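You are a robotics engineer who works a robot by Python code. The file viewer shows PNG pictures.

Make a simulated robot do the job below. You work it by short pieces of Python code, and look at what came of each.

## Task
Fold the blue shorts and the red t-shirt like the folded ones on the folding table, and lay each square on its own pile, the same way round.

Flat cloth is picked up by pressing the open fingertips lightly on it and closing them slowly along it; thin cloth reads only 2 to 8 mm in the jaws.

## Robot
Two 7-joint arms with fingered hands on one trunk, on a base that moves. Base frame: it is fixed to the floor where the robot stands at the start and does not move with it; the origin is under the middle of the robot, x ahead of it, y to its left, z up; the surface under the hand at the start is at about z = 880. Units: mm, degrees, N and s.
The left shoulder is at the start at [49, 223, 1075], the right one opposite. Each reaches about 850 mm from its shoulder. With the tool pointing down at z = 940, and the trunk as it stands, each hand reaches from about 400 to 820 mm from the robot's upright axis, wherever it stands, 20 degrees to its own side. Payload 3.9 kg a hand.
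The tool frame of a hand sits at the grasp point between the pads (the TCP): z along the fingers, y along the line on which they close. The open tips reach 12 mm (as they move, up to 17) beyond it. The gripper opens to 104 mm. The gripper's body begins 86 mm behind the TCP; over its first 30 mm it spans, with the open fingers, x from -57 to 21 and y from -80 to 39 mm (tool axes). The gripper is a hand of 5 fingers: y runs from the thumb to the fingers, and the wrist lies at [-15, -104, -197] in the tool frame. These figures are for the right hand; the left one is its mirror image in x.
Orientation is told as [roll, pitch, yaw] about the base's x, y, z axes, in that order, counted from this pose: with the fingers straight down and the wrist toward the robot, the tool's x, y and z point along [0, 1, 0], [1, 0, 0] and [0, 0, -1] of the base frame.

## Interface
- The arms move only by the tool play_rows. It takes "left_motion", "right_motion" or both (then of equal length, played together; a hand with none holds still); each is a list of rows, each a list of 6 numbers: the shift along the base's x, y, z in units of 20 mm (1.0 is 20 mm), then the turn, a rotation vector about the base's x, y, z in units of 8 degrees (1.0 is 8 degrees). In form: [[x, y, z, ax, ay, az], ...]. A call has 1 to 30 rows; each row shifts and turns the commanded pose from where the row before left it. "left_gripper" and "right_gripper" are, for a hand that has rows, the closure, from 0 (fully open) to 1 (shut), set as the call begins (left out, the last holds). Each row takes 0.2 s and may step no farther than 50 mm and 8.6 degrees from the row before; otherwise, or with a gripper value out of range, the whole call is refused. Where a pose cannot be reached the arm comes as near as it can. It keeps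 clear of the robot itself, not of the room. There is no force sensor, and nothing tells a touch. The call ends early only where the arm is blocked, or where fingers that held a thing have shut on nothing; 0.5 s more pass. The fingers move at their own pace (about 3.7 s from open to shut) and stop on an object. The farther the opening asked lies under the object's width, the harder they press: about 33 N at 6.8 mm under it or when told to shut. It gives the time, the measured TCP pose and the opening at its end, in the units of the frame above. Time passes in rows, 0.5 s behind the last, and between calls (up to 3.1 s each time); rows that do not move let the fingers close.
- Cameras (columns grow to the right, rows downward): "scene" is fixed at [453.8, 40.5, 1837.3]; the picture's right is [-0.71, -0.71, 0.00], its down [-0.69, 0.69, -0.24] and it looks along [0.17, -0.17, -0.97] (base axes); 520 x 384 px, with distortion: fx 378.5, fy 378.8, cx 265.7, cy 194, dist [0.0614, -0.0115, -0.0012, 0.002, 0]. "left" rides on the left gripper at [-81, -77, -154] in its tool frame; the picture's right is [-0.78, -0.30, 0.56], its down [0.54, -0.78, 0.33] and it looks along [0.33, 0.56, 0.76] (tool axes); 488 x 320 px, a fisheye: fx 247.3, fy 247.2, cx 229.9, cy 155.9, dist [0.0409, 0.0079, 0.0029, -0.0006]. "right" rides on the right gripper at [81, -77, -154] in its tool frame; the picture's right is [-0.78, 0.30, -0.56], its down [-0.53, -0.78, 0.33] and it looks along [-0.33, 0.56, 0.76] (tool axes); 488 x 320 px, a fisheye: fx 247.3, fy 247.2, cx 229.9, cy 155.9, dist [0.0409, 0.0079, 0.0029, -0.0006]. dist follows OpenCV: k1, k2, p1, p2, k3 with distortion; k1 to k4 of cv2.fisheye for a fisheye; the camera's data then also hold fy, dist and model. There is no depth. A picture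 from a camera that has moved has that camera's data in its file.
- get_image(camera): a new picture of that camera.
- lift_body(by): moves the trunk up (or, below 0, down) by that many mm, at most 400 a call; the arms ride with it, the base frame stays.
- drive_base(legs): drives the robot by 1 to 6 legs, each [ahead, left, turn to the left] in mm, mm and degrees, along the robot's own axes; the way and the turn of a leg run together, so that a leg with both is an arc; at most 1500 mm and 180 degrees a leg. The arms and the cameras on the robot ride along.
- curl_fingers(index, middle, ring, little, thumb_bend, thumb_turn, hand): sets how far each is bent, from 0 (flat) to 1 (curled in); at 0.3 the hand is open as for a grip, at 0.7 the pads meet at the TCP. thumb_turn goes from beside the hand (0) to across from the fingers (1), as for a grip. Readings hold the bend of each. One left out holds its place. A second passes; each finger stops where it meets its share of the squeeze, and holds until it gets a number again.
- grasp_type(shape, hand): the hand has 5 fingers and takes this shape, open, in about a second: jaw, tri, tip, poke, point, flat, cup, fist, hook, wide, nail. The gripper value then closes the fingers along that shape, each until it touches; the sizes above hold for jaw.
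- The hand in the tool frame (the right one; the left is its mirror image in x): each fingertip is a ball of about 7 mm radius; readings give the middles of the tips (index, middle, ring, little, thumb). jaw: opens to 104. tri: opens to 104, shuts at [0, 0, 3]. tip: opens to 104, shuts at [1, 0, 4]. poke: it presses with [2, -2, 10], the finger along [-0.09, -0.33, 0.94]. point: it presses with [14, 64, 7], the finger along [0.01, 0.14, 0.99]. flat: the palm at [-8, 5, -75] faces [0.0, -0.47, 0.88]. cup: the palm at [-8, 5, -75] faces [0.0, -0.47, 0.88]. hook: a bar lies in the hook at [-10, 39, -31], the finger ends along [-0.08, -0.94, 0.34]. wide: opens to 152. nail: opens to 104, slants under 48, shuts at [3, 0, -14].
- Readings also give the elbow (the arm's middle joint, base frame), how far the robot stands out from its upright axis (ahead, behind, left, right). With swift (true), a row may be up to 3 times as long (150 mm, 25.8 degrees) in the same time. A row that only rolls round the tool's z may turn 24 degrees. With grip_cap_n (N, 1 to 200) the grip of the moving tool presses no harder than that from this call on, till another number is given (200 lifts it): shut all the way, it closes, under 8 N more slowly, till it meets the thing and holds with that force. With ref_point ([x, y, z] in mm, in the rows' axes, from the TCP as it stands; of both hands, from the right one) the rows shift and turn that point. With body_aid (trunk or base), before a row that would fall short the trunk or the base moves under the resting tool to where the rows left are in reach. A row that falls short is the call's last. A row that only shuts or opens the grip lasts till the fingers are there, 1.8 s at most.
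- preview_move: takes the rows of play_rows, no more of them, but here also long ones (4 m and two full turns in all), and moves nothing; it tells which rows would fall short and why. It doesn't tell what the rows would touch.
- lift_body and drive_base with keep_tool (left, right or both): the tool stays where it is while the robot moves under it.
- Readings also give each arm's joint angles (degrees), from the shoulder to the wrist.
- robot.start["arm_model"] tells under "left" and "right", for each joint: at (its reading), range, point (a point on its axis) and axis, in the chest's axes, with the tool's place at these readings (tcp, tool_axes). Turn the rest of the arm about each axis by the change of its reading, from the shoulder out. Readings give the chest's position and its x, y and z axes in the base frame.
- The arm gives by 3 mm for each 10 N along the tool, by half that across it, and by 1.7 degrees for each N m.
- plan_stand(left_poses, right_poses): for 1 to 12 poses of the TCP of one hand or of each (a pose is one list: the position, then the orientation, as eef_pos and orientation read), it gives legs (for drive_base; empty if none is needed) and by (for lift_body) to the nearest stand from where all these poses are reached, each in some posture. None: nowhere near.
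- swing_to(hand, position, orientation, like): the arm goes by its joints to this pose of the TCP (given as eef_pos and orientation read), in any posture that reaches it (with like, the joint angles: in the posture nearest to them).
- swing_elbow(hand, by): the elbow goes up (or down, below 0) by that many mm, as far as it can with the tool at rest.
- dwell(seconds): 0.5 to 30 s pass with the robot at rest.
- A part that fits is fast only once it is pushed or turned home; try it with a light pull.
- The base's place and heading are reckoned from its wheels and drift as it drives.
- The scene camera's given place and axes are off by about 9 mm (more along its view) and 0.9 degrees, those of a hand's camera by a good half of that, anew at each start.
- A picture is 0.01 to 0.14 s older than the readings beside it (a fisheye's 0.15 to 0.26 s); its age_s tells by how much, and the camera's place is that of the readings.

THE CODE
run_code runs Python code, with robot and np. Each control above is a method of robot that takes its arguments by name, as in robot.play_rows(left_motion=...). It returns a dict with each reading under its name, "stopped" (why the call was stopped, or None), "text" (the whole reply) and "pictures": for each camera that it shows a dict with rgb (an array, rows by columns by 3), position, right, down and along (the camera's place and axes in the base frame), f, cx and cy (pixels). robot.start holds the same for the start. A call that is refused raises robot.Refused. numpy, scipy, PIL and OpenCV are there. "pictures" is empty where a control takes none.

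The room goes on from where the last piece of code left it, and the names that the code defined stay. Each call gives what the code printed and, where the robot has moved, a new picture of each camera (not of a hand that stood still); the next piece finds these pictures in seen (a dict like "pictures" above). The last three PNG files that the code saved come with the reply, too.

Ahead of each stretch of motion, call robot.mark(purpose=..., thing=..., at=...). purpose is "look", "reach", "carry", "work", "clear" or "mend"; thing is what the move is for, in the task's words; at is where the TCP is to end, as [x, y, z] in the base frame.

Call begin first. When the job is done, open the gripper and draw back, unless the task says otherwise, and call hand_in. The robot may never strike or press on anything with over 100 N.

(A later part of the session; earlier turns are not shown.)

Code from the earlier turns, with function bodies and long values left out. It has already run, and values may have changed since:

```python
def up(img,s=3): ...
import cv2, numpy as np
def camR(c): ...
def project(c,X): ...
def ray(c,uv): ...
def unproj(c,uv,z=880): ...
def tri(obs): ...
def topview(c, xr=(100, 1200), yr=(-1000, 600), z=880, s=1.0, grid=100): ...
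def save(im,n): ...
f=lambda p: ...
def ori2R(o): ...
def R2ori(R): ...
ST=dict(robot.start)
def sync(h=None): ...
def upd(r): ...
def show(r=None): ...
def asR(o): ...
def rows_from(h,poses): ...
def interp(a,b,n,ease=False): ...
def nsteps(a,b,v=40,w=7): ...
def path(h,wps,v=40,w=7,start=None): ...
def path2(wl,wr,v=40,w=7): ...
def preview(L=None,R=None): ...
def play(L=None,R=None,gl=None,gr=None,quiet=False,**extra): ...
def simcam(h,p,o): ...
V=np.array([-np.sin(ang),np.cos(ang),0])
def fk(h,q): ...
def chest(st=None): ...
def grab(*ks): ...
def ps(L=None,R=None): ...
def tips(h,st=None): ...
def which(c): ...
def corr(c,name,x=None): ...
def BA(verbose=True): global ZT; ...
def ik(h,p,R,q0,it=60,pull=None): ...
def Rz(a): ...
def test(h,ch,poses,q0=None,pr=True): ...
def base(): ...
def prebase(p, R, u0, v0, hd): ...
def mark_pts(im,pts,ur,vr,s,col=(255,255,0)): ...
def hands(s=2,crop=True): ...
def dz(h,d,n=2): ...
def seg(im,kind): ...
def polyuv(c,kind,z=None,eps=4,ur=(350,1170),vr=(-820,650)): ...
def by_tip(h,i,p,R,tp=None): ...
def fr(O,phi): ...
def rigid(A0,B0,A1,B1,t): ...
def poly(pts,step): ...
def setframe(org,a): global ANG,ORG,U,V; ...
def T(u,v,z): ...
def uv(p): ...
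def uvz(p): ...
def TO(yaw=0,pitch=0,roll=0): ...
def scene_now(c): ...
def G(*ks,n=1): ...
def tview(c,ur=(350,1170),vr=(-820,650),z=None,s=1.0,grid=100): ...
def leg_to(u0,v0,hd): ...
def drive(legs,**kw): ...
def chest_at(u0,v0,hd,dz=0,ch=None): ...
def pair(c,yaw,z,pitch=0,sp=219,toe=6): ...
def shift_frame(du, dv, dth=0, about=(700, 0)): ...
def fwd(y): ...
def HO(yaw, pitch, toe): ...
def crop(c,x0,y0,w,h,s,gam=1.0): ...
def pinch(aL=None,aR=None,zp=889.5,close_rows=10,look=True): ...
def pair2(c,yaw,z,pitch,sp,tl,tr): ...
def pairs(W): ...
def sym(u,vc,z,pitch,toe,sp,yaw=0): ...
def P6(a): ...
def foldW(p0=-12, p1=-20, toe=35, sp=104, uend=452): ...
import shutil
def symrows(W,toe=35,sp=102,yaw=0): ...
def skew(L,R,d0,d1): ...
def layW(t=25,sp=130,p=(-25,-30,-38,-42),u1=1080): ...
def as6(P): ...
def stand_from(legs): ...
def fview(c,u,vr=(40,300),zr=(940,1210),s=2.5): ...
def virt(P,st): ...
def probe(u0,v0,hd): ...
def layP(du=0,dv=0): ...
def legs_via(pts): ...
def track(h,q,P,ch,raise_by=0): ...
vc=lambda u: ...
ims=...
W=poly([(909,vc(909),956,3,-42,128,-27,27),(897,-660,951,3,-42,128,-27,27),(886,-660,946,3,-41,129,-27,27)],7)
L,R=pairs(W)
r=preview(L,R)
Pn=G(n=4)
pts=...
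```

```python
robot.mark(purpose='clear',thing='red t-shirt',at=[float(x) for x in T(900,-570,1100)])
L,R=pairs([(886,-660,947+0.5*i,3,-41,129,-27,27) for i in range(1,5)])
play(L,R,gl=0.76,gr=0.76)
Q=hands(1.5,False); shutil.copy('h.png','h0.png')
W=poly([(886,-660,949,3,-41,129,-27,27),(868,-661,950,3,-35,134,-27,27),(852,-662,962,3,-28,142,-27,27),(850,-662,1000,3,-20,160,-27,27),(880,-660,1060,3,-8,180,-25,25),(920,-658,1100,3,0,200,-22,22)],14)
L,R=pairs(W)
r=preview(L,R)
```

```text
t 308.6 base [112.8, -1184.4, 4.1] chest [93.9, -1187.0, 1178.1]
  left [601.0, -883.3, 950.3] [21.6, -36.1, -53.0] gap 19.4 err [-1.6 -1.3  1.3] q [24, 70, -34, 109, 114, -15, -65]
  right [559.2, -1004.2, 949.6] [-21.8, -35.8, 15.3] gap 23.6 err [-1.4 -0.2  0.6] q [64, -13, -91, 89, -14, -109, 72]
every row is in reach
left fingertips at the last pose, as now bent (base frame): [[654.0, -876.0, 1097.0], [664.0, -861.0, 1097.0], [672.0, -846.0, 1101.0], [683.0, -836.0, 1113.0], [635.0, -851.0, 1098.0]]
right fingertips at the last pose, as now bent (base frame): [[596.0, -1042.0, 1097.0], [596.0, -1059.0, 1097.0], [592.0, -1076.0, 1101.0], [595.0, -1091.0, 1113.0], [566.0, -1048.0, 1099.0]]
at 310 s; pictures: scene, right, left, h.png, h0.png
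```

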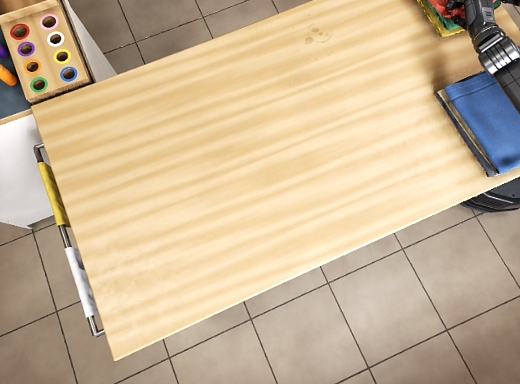

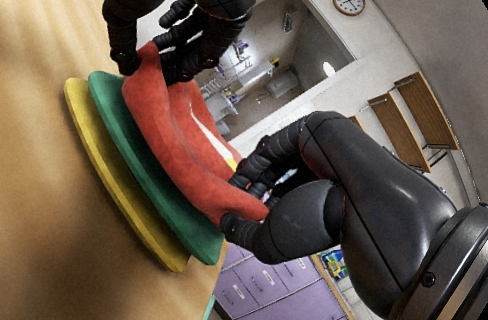

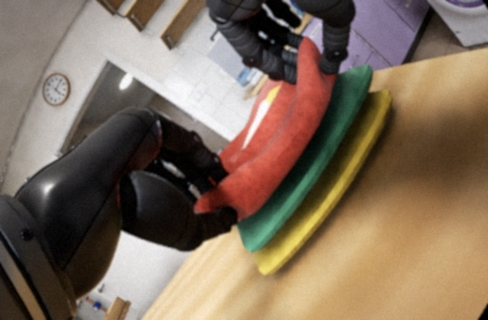

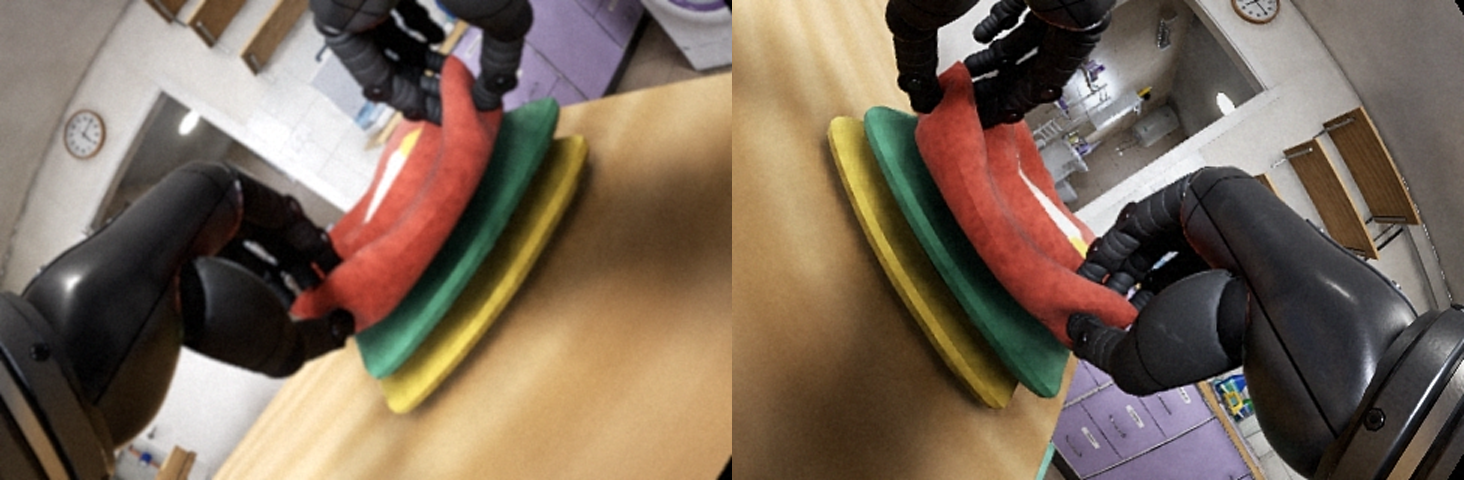

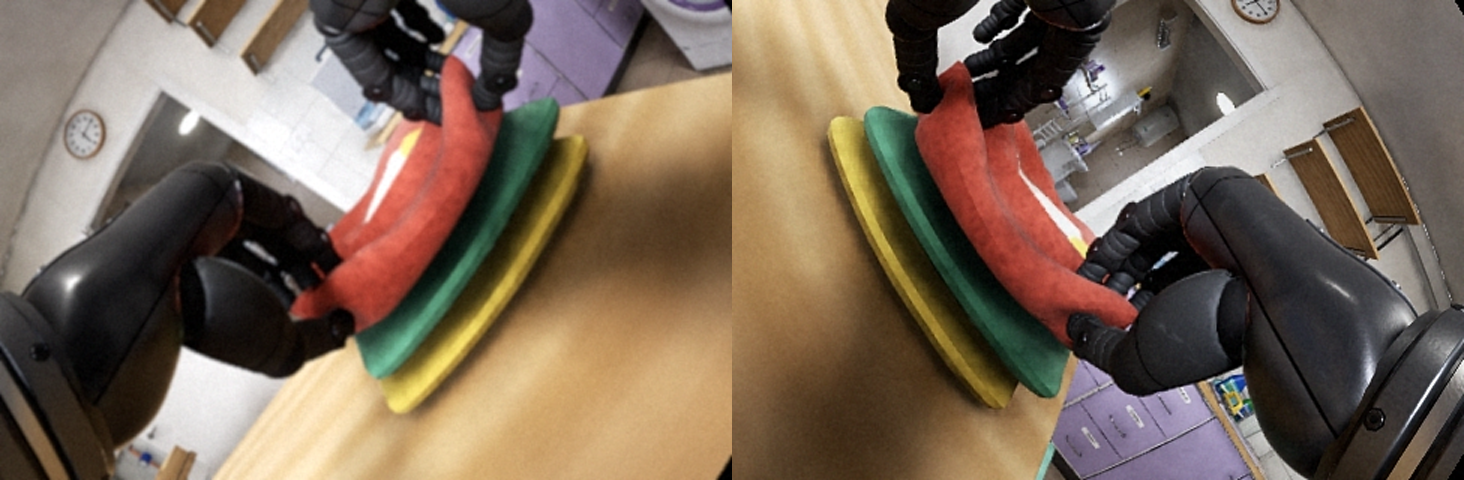

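```python
W=[(885,-660,950,3,-41,130,-27,27),(884,-660,951,3,-41,131,-27,27),(882,-660,952,3,-41,132,-27,27)]
W+=list(poly([(882,-660,952,3,-41,132,-27,27),(866,-661,953,3,-37,138,-27,27),(850,-662,960,3,-32,146,-27,27),(842,-662,985,3,-26,156,-27,27)],9))
W+=list(poly([(842,-662,985,3,-26,156,-27,27),(860,-661,1035,3,-14,185,-26,26),(910,-659,1075,3,-3,225,-25,25),(960,-657,1090,3,4,260,-25,25)],26))
L,R=pairs(W)
r=preview(L,R)
if 'every row is in reach' in r['text']:
    play(L,R,gl=0.58,gr=0.58)
print({k:(uvz(np.array(ST[k])).round(0).tolist()) for k in ST if 'elbow' in k})
Pn=hands(1.5,False)
ur=(800,1160); vr=(-820,-490)
save(np.hstack([tview(Pn[h],ur,vr,z=935,s=2.2,grid=50) for h in('left','right')]),'t.png')
save(crop(Pn['scene'],390,0,130,130,6),'s.png')
```

```text
every row is in reach
left fingertips at the last pose, as now bent (base frame): [[700.0, -862.0, 1086.0], [710.0, -848.0, 1086.0], [720.0, -833.0, 1089.0], [732.0, -824.0, 1101.0], [682.0, -836.0, 1089.0]]
right fingertips at the last pose, as now bent (base frame): [[623.0, -1083.0, 1086.0], [623.0, -1100.0, 1086.0], [621.0, -1118.0, 1089.0], [626.0, -1133.0, 1101.0], [593.0, -1092.0, 1090.0]]
t 316.9 base [112.8, -1184.4, 4.1] chest [95.3, -1188.0, 1180.3]
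  left [693.2, -847.1, 1090.7] [-1.6, 3.2, -44.1] gap 44.1 err [-0.5 -2.1  0.7] q [86, 39, -51, 59, 86, -89, -31]
  right [609.0, -1091.9, 1090.6] [1.5, 3.7, 6.1] gap 42.2 err [-0.  -1.   0.6] q [97, 8, -75, 88, 62, -96, 74]
{'left_elbow': [613.0, -563.0, 1165.0], 'right_elbow': [964.0, -1134.0, 1211.0]}
at 317 s; pictures: scene, right, left, h.png, t.png, s.png
```

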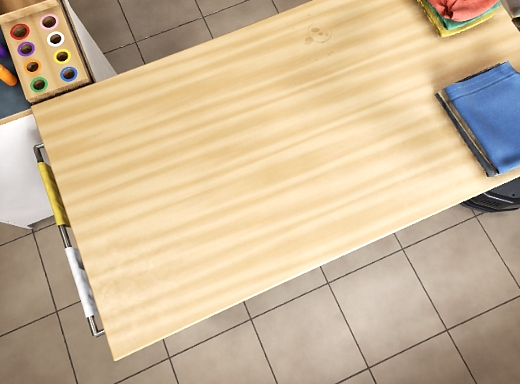

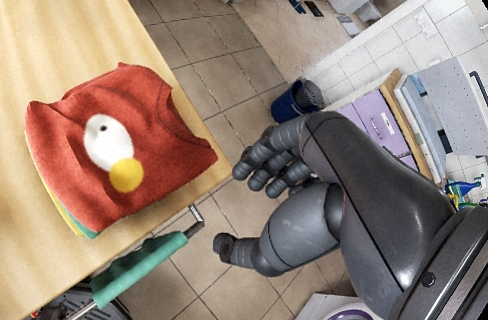

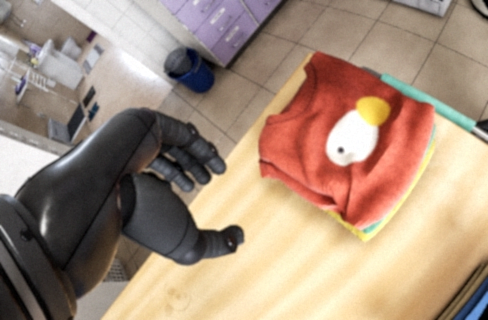

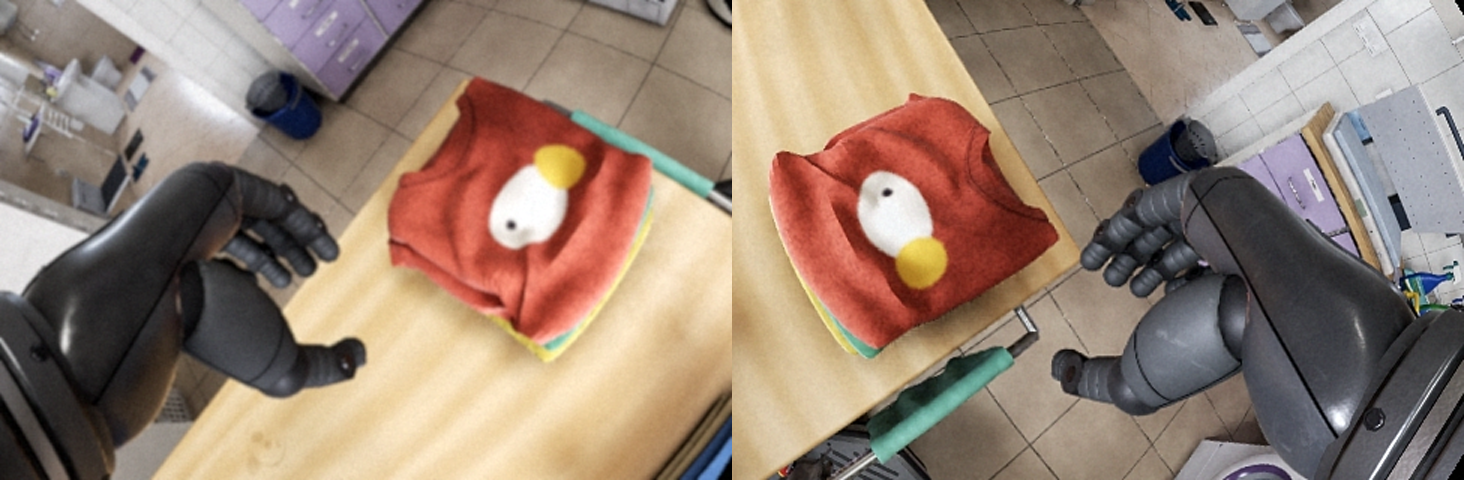

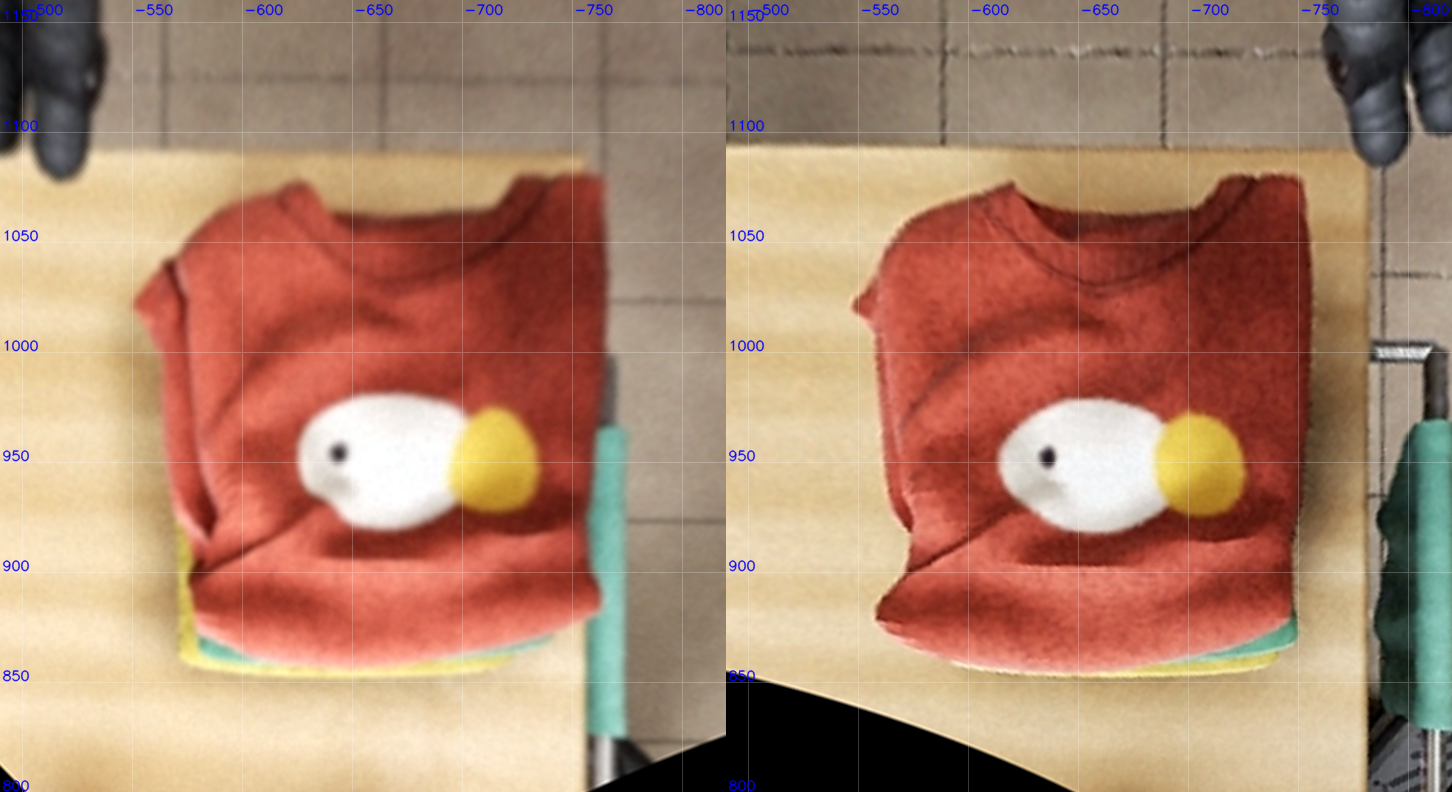

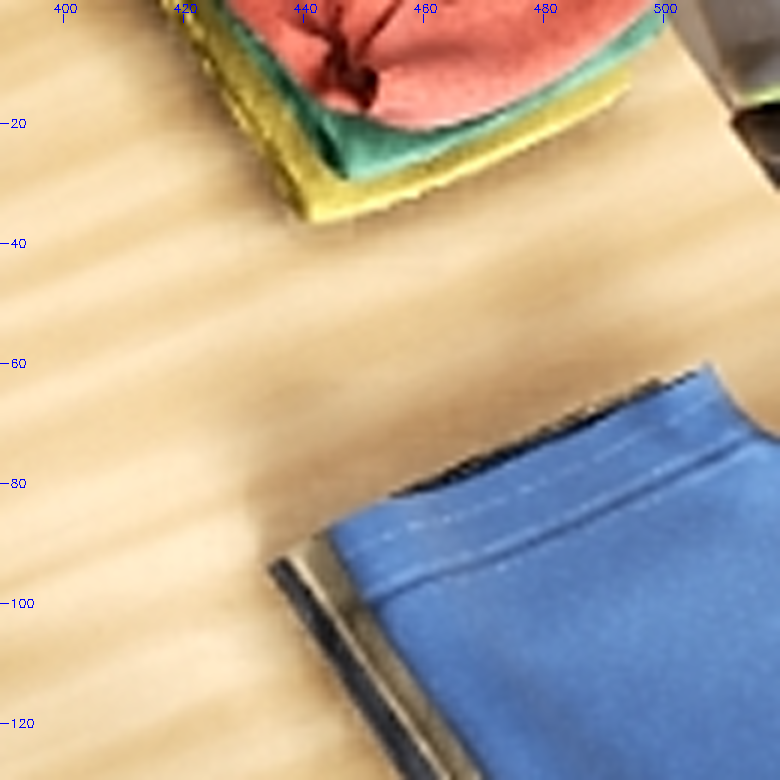

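```python
Pn=G(n=6); Pf=Pn
save(np.hstack([crop(Pn['left'],245,40,205,210,3.7,0.85),crop(Pn['right'],15,45,215,210,3.7,0.85)]),'a.png')
ur=(830,1110); vr=(-790,-530); s=1.0
zs=np.arange(900,985,2.0)
from scipy.ndimage import gaussian_filter as gf
def feat(im):
    g=im.astype(float).sum(2); g=np.log(g+30); g=gf(g,1.5)-gf(g,8); return g
cost=[]
for z in zs:
    a=feat(tview(Pn['left'],ur,vr,z=z,s=s,grid=0)); b_=feat(tview(Pn['right'],ur,vr,z=z,s=s,grid=0))
    ncc=gf(a*b_,9)/np.sqrt(gf(a*a,9)*gf(b_*b_,9)+1e-9); cost.append(ncc)
cost=np.array(cost); Zm=zs[cost.argmax(0)]; C=cost.max(0)
print('      '+' '.join('%5d'%v for v in range(-570,-761,-20)))
for u in range(1070,850,-15):
    print(u,' '.join(('%5d'%Zm[ur[1]-u,vr[1]-v]) if C[ur[1]-u,vr[1]-v]>0.6 else '    .' for v in range(-570,-761,-20)))
```

```text
-570  -590  -610  -630  -650  -670  -690  -710  -730  -750
1070   948   946   948   950   942   938   950   952   952   954
1055   952   952   952     .   946   942   954   954   954   954
1040   952   954   954   952   950   948   956   956   956   952
1025     .     .   956   952   952   952   958   960   954   952
1010     .     .   956   952   952   952   958   962     .   950
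995     .     .   958   954   954   952   958   960     .   950
980     .   960   962   946   946   962   960   958   952   952
965     .   962   954   948   948   964   962   956   952   946
950     .     .   954   950   948   952   958   952   950   944
935   954   958   956   954   950   946   946   950   950   942
920   954   956   958   956   954   944   946   952   950   948
905     .   952   958   958   958   950   948   956   954   954
890     .   948   956   958   966   958   948   948   956   956
875     .   972   960   956   950   948   948   950   960     .
860     .     .   950   954   948   946   948   930     .     .
at 317 s; pictures: a.png
```

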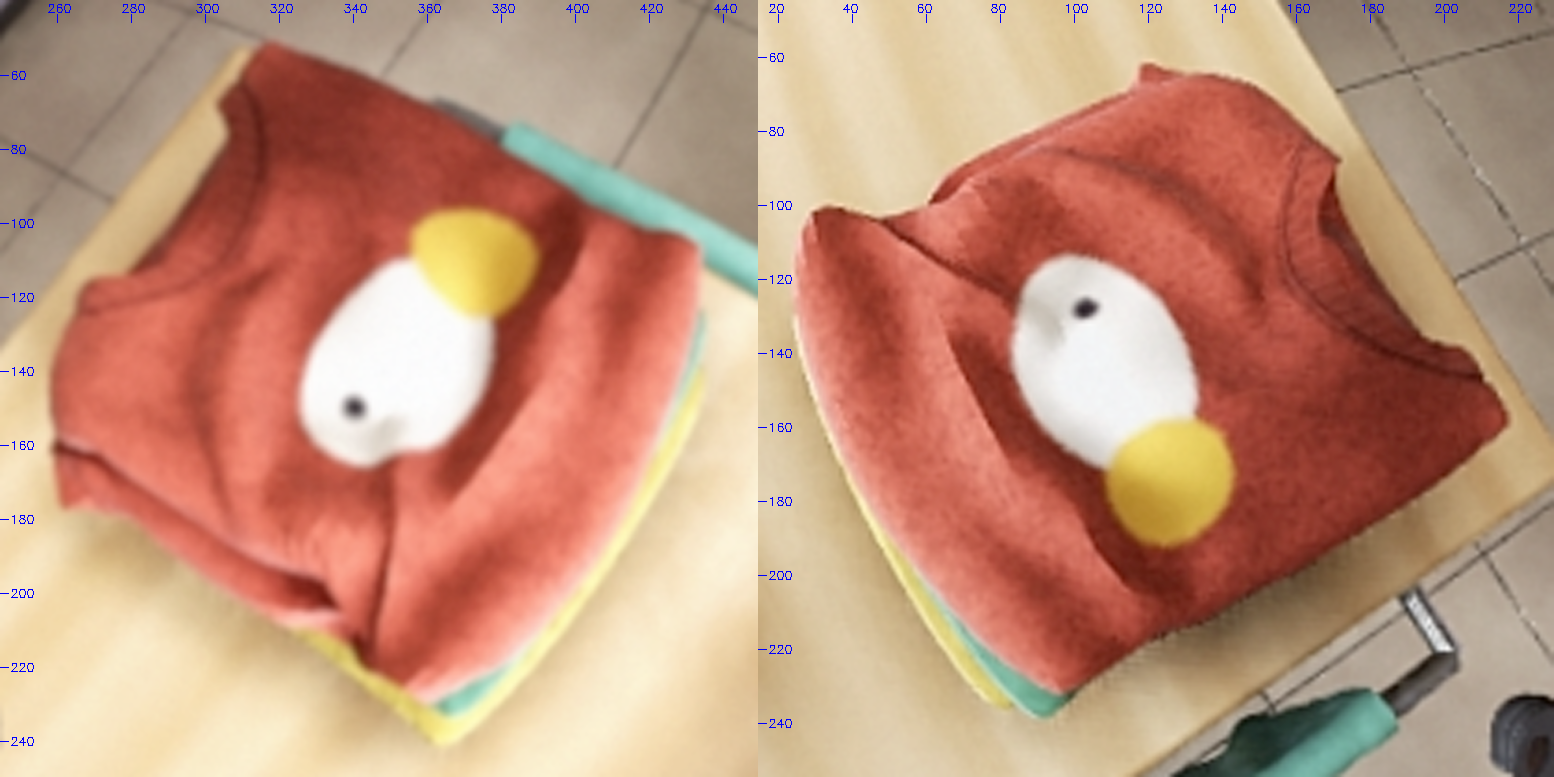

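```python
ur=(820,1120); vr=(-800,-510); s=2.5
green=np.array([(1073,-605),(1055,-566),(1040,-562),(950,-567),(870,-573),(857,-587),(858,-660),(866,-735),(876,-752),(950,-748),(1058,-742),(1066,-730),(1076,-700)])
ims=[]
for h in('left','right'):
    im=tview(Pn[h],ur,vr,z=950,s=s,grid=50)
    pp=np.c_[(vr[1]-green[:,1])*s,(ur[1]-green[:,0])*s].round().astype(np.int32)
    cv2.polylines(im,[pp],True,(0,255,0),1,cv2.LINE_AA); ims.append(im)
    m=seg(tview(Pn[h],ur,vr,z=950,s=1,grid=0),'red')
    cs,_=cv2.findContours(m,cv2.RETR_EXTERNAL,cv2.CHAIN_APPROX_NONE); c0=max(cs,key=cv2.contourArea)
    (cx,cy),(w,hh),a=cv2.minAreaRect(c0); M=cv2.moments(c0)
    print(h,'rect centre',round(ur[1]-cy),round(vr[1]-cx),'size',round(w),round(hh),'ang',round(a,1),'centroid',round(ur[1]-M['m01']/M['m00']),round(vr[1]-M['m10']/M['m00']),'area',cv2.contourArea(c0))
save(np.hstack(ims),'t.png')
g=green.astype(np.float32); M=cv2.moments(g); print('green',M['m10']/M['m00'],M['m01']/M['m00'],M['m00'],cv2.minAreaRect(g))
for k,(a,b_) in {'left ear':((356,229),(33,101)),'right ear':((433,106),(96,230)),'hem corner':((261,176),(120,62)),'eye':((340,149.5),(103,128)),'collar L':((267,116),(171.5,88)),'shoulder R':((317,51),(217,158))}.items():
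    X,e=tri([(Pn['left'],a),(Pn['right'],b_)]); print(k,uvz(X).round(0),np.round(e,1))
```

```text
left rect centre 964 -657 size 205 204 ang 87.8 centroid 965 -661 area 34681.5
right rect centre 963 -658 size 209 198 ang 88.2 centroid 963 -662 area 34809.5
green 965.8472726469678 -656.669312309527 37735.0 ((966.8368530273438, -656.5645751953125), (217.71983337402344, 180.72132873535156), 3.1798300743103027)
left ear [ 879. -577.  964.] [3.6 3.6]
right ear [ 880. -744.  966.] [1. 1.]
hem corner [1020. -551.  939.] [0.2 0.2]
eye [ 950. -641.  949.] [0.9 0.9]
collar L [1069. -625.  947.] [0.6 0.6]
shoulder R [1063. -750.  958.] [0.2 0.2]
at 317 s; pictures: t.png
```

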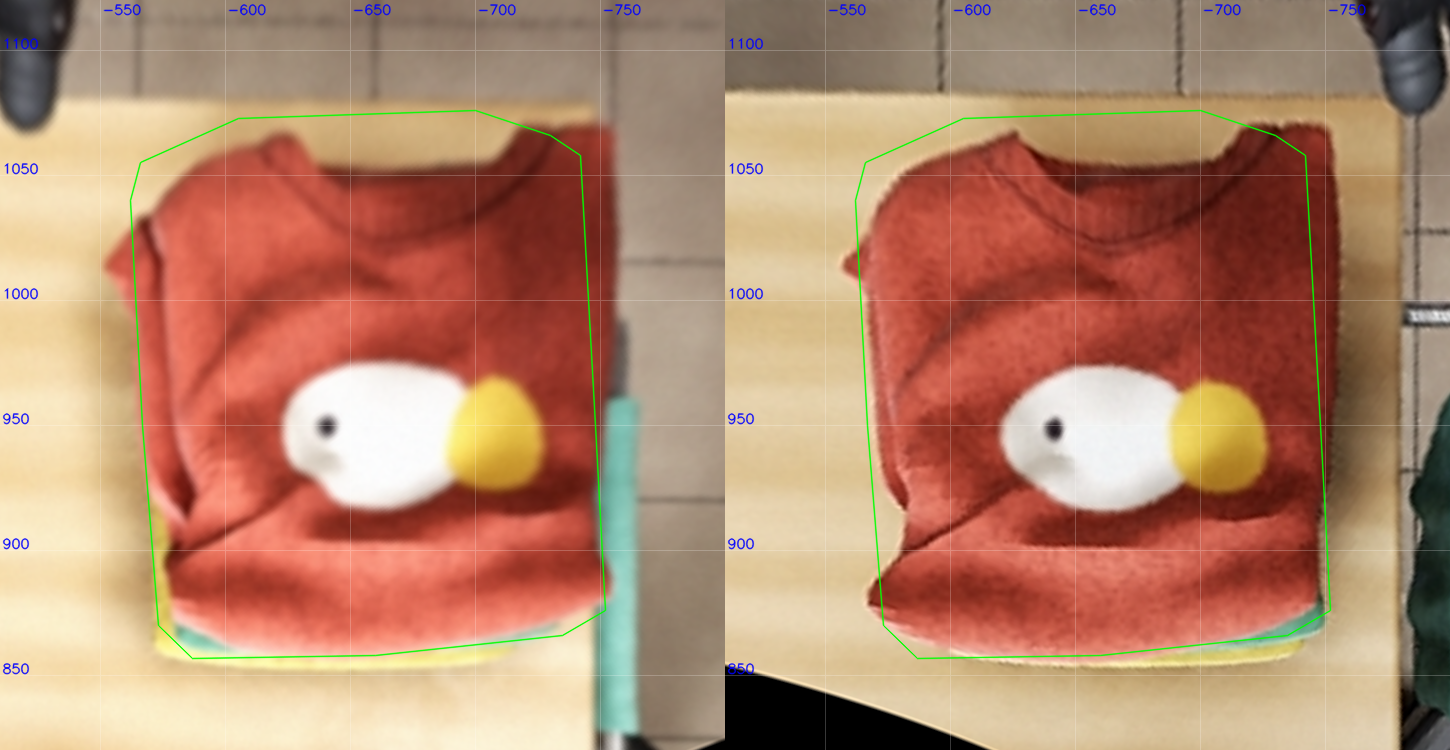

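```python
RL=TO(-12,0); RR=TO(6,0)
lo=by_tip('left',0,T(1018,-533,935),RL); li=by_tip('left',0,T(1017,-561,935),RL)
ro=by_tip('right',0,T(1048,-774,942),RR); ri=by_tip('right',0,T(1049,-750,942),RR)
for h,a in(('left',lo),('left',li),('right',ro),('right',ri)):
    tp=a[0]+np.array(ST[h+'_fingertips'])@a[1].T; print(h,uvz(a[0]).round(0),[uvz(p).round(0).tolist() for p in tp])
up_=lambda a,d:(a[0]+np.array([0,0,d]),a[1])
L,R=path2([up_(lo,45)+(32,),lo+(16,),li+(6,)],[up_(ro,45)+(32,),ro+(16,),ri+(6,)])
r=preview(L,R)
```

```text
left [ 991. -521.  939.] [[1018.0, -533.0, 935.0], [1022.0, -516.0, 935.0], [1025.0, -500.0, 939.0], [1031.0, -488.0, 951.0], [962.0, -514.0, 936.0]]
left [ 990. -549.  939.] [[1017.0, -561.0, 935.0], [1021.0, -544.0, 935.0], [1024.0, -528.0, 939.0], [1030.0, -516.0, 951.0], [961.0, -542.0, 936.0]]
right [1020. -783.  946.] [[1048.0, -774.0, 942.0], [1050.0, -791.0, 941.0], [1052.0, -807.0, 946.0], [1057.0, -821.0, 957.0], [990.0, -786.0, 943.0]]
right [1021. -759.  946.] [[1049.0, -750.0, 942.0], [1051.0, -767.0, 941.0], [1053.0, -783.0, 946.0], [1058.0, -797.0, 957.0], [991.0, -762.0, 943.0]]
every row is in reach
left fingertips at the last pose, as now bent (base frame): [[739.0, -901.0, 936.0], [749.0, -887.0, 936.0], [758.0, -873.0, 940.0], [768.0, -863.0, 952.0], [694.0, -863.0, 937.0]]
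right fingertips at the last pose, as now bent (base frame): [[698.0, -1088.0, 942.0], [693.0, -1104.0, 942.0], [689.0, -1120.0, 946.0], [688.0, -1134.0, 958.0], [640.0, -1077.0, 943.0]]
at 317 s; pictures: scene
```

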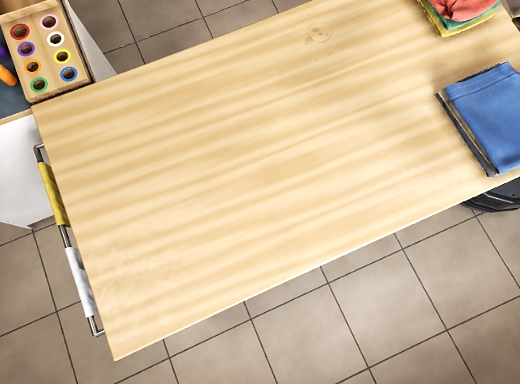

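```python
robot.mark(purpose='work',thing='red t-shirt',at=[float(x) for x in li[0]])
play(L,R)
Pn=hands(1.5,False)
ims=[]
for h in('left','right'):
    im=tview(Pn[h],ur,vr,z=950,s=s,grid=50)
    pp=np.c_[(vr[1]-green[:,1])*s,(ur[1]-green[:,0])*s].round().astype(np.int32)
    cv2.polylines(im,[pp],True,(0,255,0),1,cv2.LINE_AA); ims.append(im)
save(np.hstack(ims),'t.png')
print({k:(uvz(np.array(ST[k])).round(0).tolist()) for k in ST if 'elbow' in k})
```

```text
t 320.5 base [112.8, -1184.4, 4.1] chest [95.8, -1187.8, 1178.6]
  left [718.1, -879.7, 939.7] [-0.1, 0.1, -34.1] gap 44.1 err [-1.6 -0.4  0.5] q [69, 40, -53, 68, 77, -67, -20]
  right [668.7, -1085.0, 946.0] [0.0, 0.0, -15.7] gap 42.2 err [-1.2  0.2  0.4] q [85, 0, -86, 72, 45, -92, 91]
{'left_elbow': [595.0, -568.0, 1085.0], 'right_elbow': [942.0, -1090.0, 1140.0]}
at 321 s; pictures: scene, right, left, h.png, t.png
```

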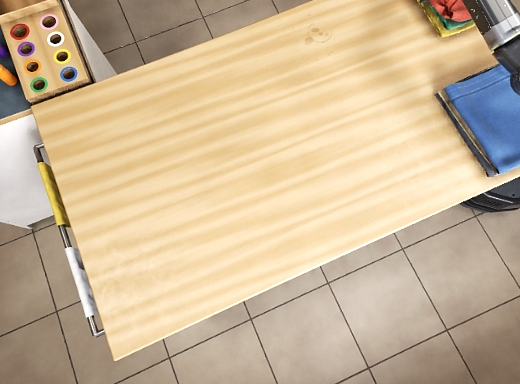

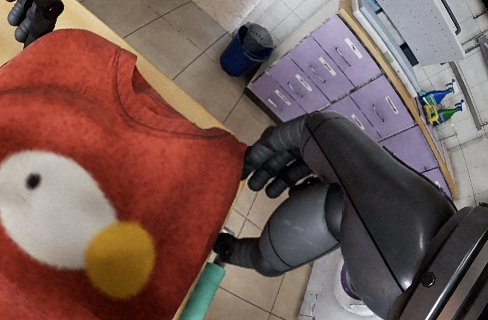

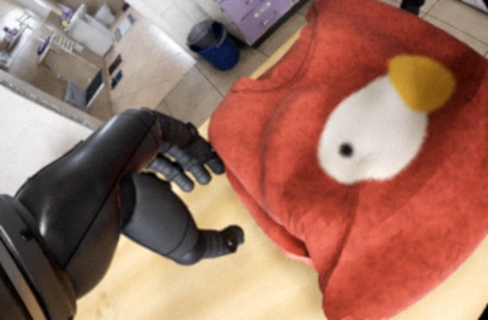

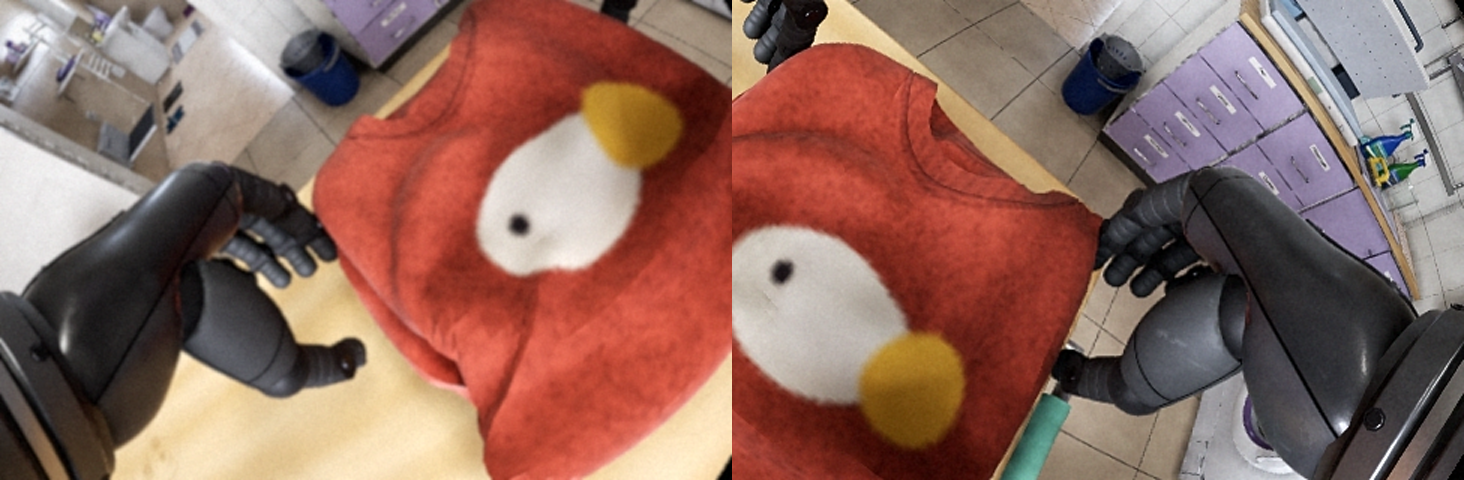

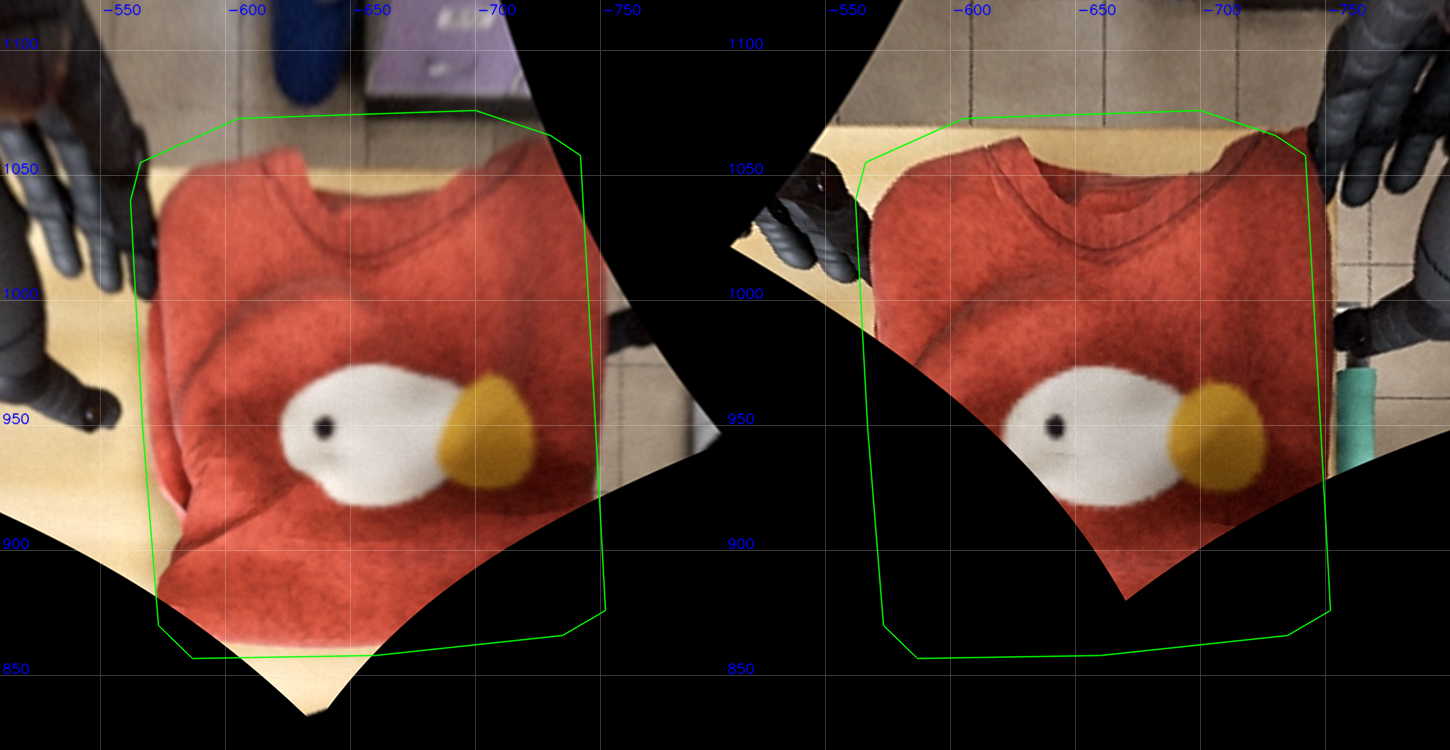

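```python
SL=TO(-17,6); SR=TO(23,6)
wl=[(li[0]+V*7+[0,0,3],RL,8),(li[0]+V*7+[0,0,52],RL,22),by_tip('left',1,T(925,-593,985),SL)+(30,),by_tip('left',1,T(910,-593,953),SL)+(12,),by_tip('left',1,T(885,-589,948),SL)+(9,),by_tip('left',1,T(860,-583,946),SL)+(9,),by_tip('left',1,T(850,-578,985),SL)+(18,)]
wr=[(ri[0]-V*7+[0,0,3],RR,8),(ri[0]-V*7+[0,0,46],RR,22),by_tip('right',1,T(930,-731,985),SR)+(30,),by_tip('right',1,T(915,-731,953),SR)+(12,),by_tip('right',1,T(890,-736,948),SR)+(9,),by_tip('right',1,T(865,-743,946),SR)+(9,),by_tip('right',1,T(855,-748,985),SR)+(18,)]
L,R=path2(wl,wr)
n1=len(L)
eL,eR=pair2((950,-657),3,1090,4,260,-25,25)
L+=interp(L[-1],eL,6,True); R+=interp(R[-1],eR,6,True)
print(n1,len(L))
r=preview(L,R)
if 'every row is in reach' in r['text']:
    robot.mark(purpose='work',thing='red t-shirt',at=[float(x) for x in wl[-2][0]])
    play(L[:n1-3],R[:n1-3])
    Q=hands(1.5,False); shutil.copy('h.png','h0.png')
    print({k:(uvz(np.array(ST[k])).round(0).tolist()) for k in ST if 'elbow' in k})
    robot.mark(purpose='clear',thing='red t-shirt',at=[float(x) for x in eL[0]])
    play(L[n1-3:],R[n1-3:])
def overlay(Pn,z=950):
    ims=[]
    for h in('left','right'):
        im=tview(Pn[h],ur,vr,z=z,s=s,grid=50)
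        pp=np.c_[(vr[1]-green[:,1])*s,(ur[1]-green[:,0])*s].round().astype(np.int32)
        cv2.polylines(im,[pp],True,(0,255,0),1,cv2.LINE_AA); ims.append(im)
        m=seg(tview(Pn[h],ur,vr,z=z,s=1,grid=0),'red')
        cs,_=cv2.findContours(m,cv2.RETR_EXTERNAL,cv2.CHAIN_APPROX_NONE); c0=max(cs,key=cv2.contourArea)
        (cx,cy),(w,hh),a=cv2.minAreaRect(c0); M=cv2.moments(c0)
        print(h,'rect centre',round(ur[1]-cy),round(vr[1]-cx),'size',round(w),round(hh),'ang',round(a,1),'centroid',round(ur[1]-M['m01']/M['m00']),round(vr[1]-M['m10']/M['m00']),'area',cv2.contourArea(c0))
    save(np.hstack(ims),'t.png')
Pn=G(n=5); overlay(Pn)
save(np.hstack([crop(Pn['left'],235,30,215,220,3.5,0.85),crop(Pn['right'],15,35,225,220,3.5,0.85)]),'a.png')
```

```text
21 27
every row is in reach
left fingertips at the last pose, as now bent (base frame): [[699.0, -866.0, 1085.0], [711.0, -854.0, 1084.0], [723.0, -842.0, 1088.0], [736.0, -834.0, 1099.0], [661.0, -821.0, 1089.0]]
right fingertips at the last pose, as now bent (base frame): [[626.0, -1078.0, 1085.0], [628.0, -1095.0, 1084.0], [630.0, -1112.0, 1088.0], [635.0, -1126.0, 1099.0], [568.0, -1090.0, 1089.0]]
t 328.6 base [112.8, -1184.4, 4.1] chest [94.4, -1187.2, 1178.9]
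  left [555.8, -854.0, 953.4] [0.2, 5.9, -38.8] gap 44.1 err [-1.2 -0.8  0.2] q [59, 65, -50, 104, 84, -71, -10]
  right [500.9, -1001.5, 953.4] [-0.2, 6.0, 1.2] gap 42.6 err [-1.9 -0.1  0.1] q [90, -8, -91, 90, 57, -96, 100]
{'left_elbow': [456.0, -534.0, 1105.0], 'right_elbow': [919.0, -1052.0, 1165.0]}
t 331.7 base [112.8, -1184.4, 4.1] chest [95.6, -1188.1, 1178.9]
  left [682.7, -841.6, 1090.2] [-1.9, 3.6, -44.2] gap 44.1 err [-1.7 -0.3  0.2] q [85, 41, -49, 61, 86, -91, -30]
  right [597.7, -1086.8, 1090.7] [1.3, 3.5, 6.2] gap 42.6 err [-2.1  0.3  0.7] q [103, 9, -82, 90, 68, -92, 78]
left rect centre 953 -659 size 200 194 ang 89.4 centroid 952 -659 area 34565.5
right rect centre 953 -661 size 204 190 ang 88.8 centroid 952 -662 area 35064.5
at 332 s; pictures: scene, right, left, h0.png, t.png, a.png
```

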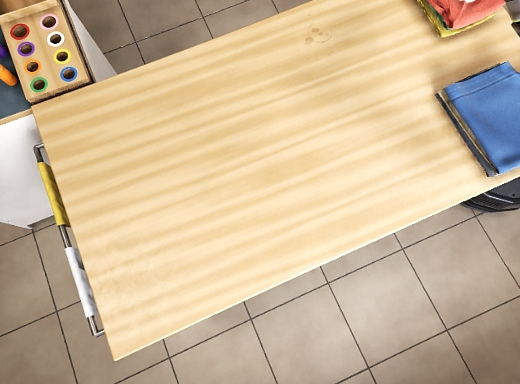

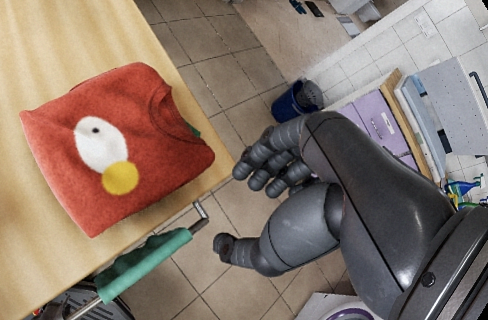

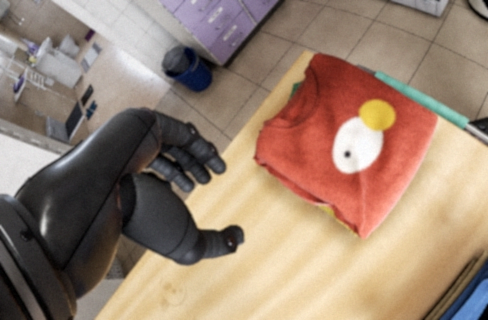

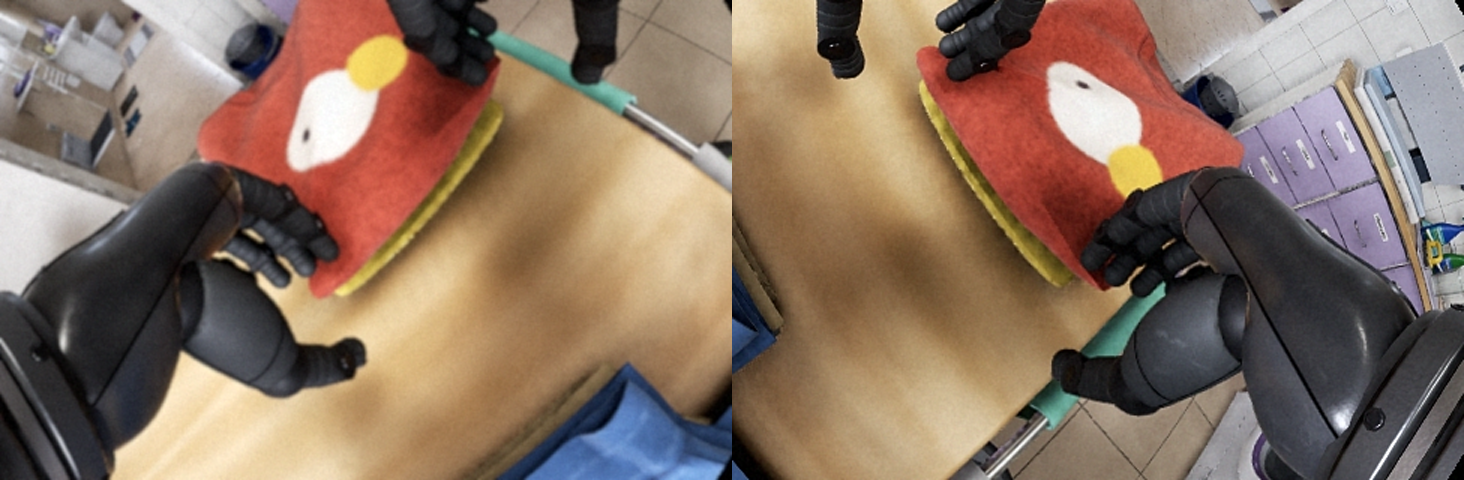

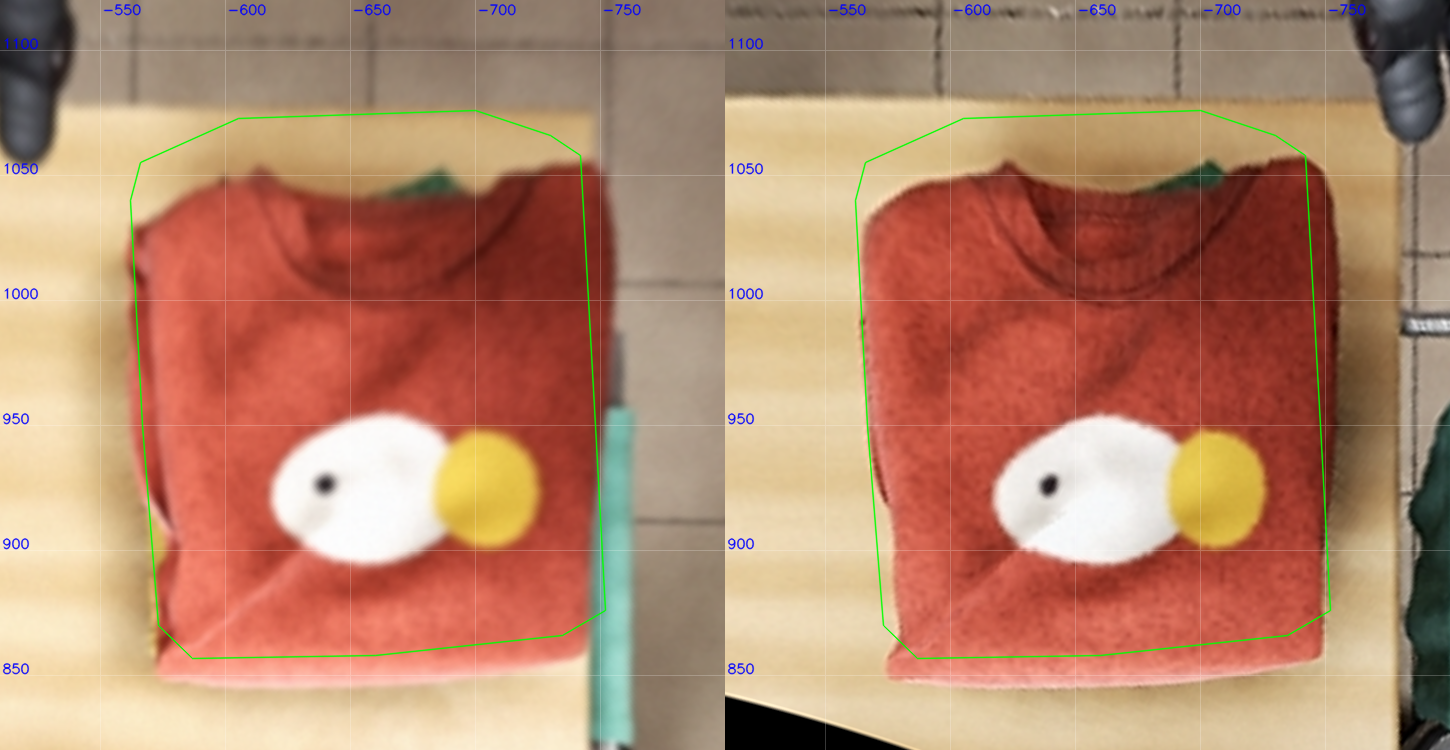

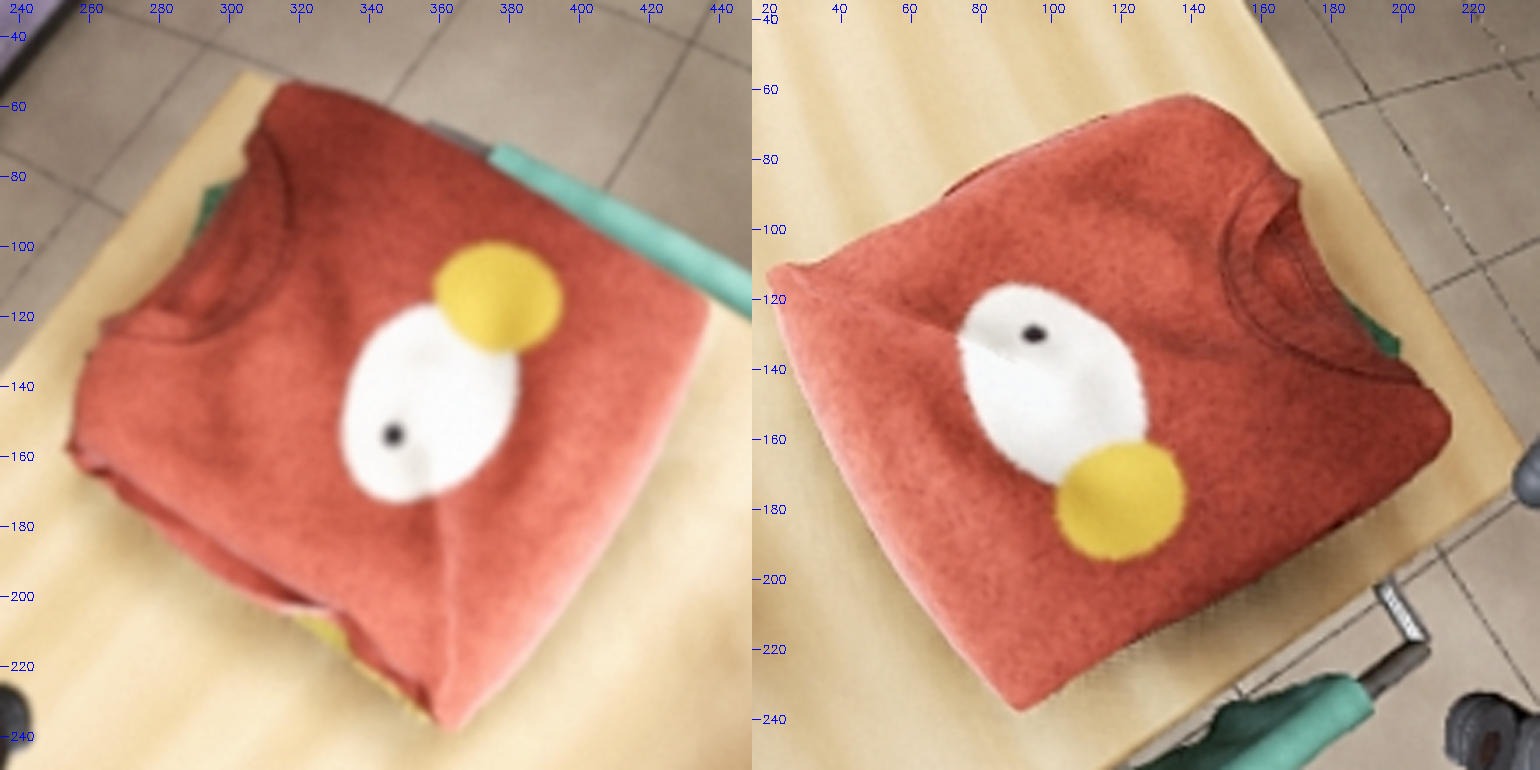

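```python
SL=TO(-19,5); SR=TO(25,5)
pl=np.array([1000,-599.]); pr=np.array([1005,-725.]); d=np.array([15,5.])
wl=[by_tip('left',1,T(*pl,980),SL)+(32,),by_tip('left',1,T(*pl,938),SL)+(12,),by_tip('left',1,T(*(pl+d),938),SL)+(4,),by_tip('left',1,T(*(pl+d),975),SL)+(12,)]
wr=[by_tip('right',1,T(*pr,980),SR)+(32,),by_tip('right',1,T(*pr,938),SR)+(12,),by_tip('right',1,T(*(pr+d),938),SR)+(4,),by_tip('right',1,T(*(pr+d),975),SR)+(12,)]
for h,a in(('left',wl[1]),('right',wr[1])):
    tp=a[0]+np.array(ST[h+'_fingertips'])@a[1].T; print(h,uvz(a[0]).round(0),[uvz(p).round(0).tolist() for p in tp])
L,R=path2(wl,wr); n1=len(L)
L+=interp(L[-1],eL,6,True); R+=interp(R[-1],eR,6,True)
print(n1,len(L))
r=preview(L,R)
```

```text
left [ 969. -601.  945.] [[994.0, -616.0, 938.0], [1000.0, -599.0, 938.0], [1006.0, -583.0, 942.0], [1013.0, -573.0, 954.0], [941.0, -591.0, 944.0]]
right [ 975. -727.  945.] [[998.0, -710.0, 939.0], [1005.0, -725.0, 938.0], [1013.0, -739.0, 943.0], [1023.0, -751.0, 954.0], [947.0, -740.0, 944.0]]
17 23
every row is in reach
left fingertips at the last pose, as now bent (base frame): [[699.0, -866.0, 1084.0], [711.0, -854.0, 1084.0], [723.0, -842.0, 1087.0], [735.0, -834.0, 1099.0], [661.0, -821.0, 1089.0]]
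right fingertips at the last pose, as now bent (base frame): [[625.0, -1078.0, 1084.0], [627.0, -1095.0, 1084.0], [629.0, -1112.0, 1087.0], [634.0, -1125.0, 1099.0], [568.0, -1090.0, 1089.0]]
at 332 s; pictures: scene
```

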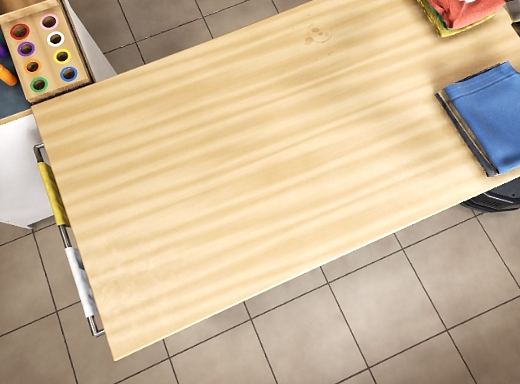

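```python
robot.mark(purpose='mend',thing='red t-shirt',at=[float(x) for x in wl[2][0]])
play(L[:n1-4],R[:n1-4])
Pn=hands(1.5,False)
ims=[]
for h in('left','right'):
    im=tview(Pn[h],ur,vr,z=945,s=s,grid=50)
    pp=np.c_[(vr[1]-green[:,1])*s,(ur[1]-green[:,0])*s].round().astype(np.int32)
    cv2.polylines(im,[pp],True,(0,255,0),1,cv2.LINE_AA); ims.append(im)
save(np.hstack(ims),'t.png')
save(crop(Pn['scene'],390,0,130,130,6),'s.png')
```

```text
t 334.7 base [112.8, -1184.4, 4.1] chest [95.0, -1188.0, 1178.6]
  left [694.6, -920.8, 945.6] [0.0, 4.7, -41.2] gap 43.3 err [-2.2 -0.5  0.9] q [70, 38, -54, 72, 77, -74, -19]
  right [651.8, -1038.3, 945.9] [0.1, 5.0, 3.2] gap 42.2 err [-2.8  0.8  1.1] q [91, -3, -93, 69, 59, -78, 77]
at 335 s; pictures: scene, right, left, h.png, t.png, s.png
```

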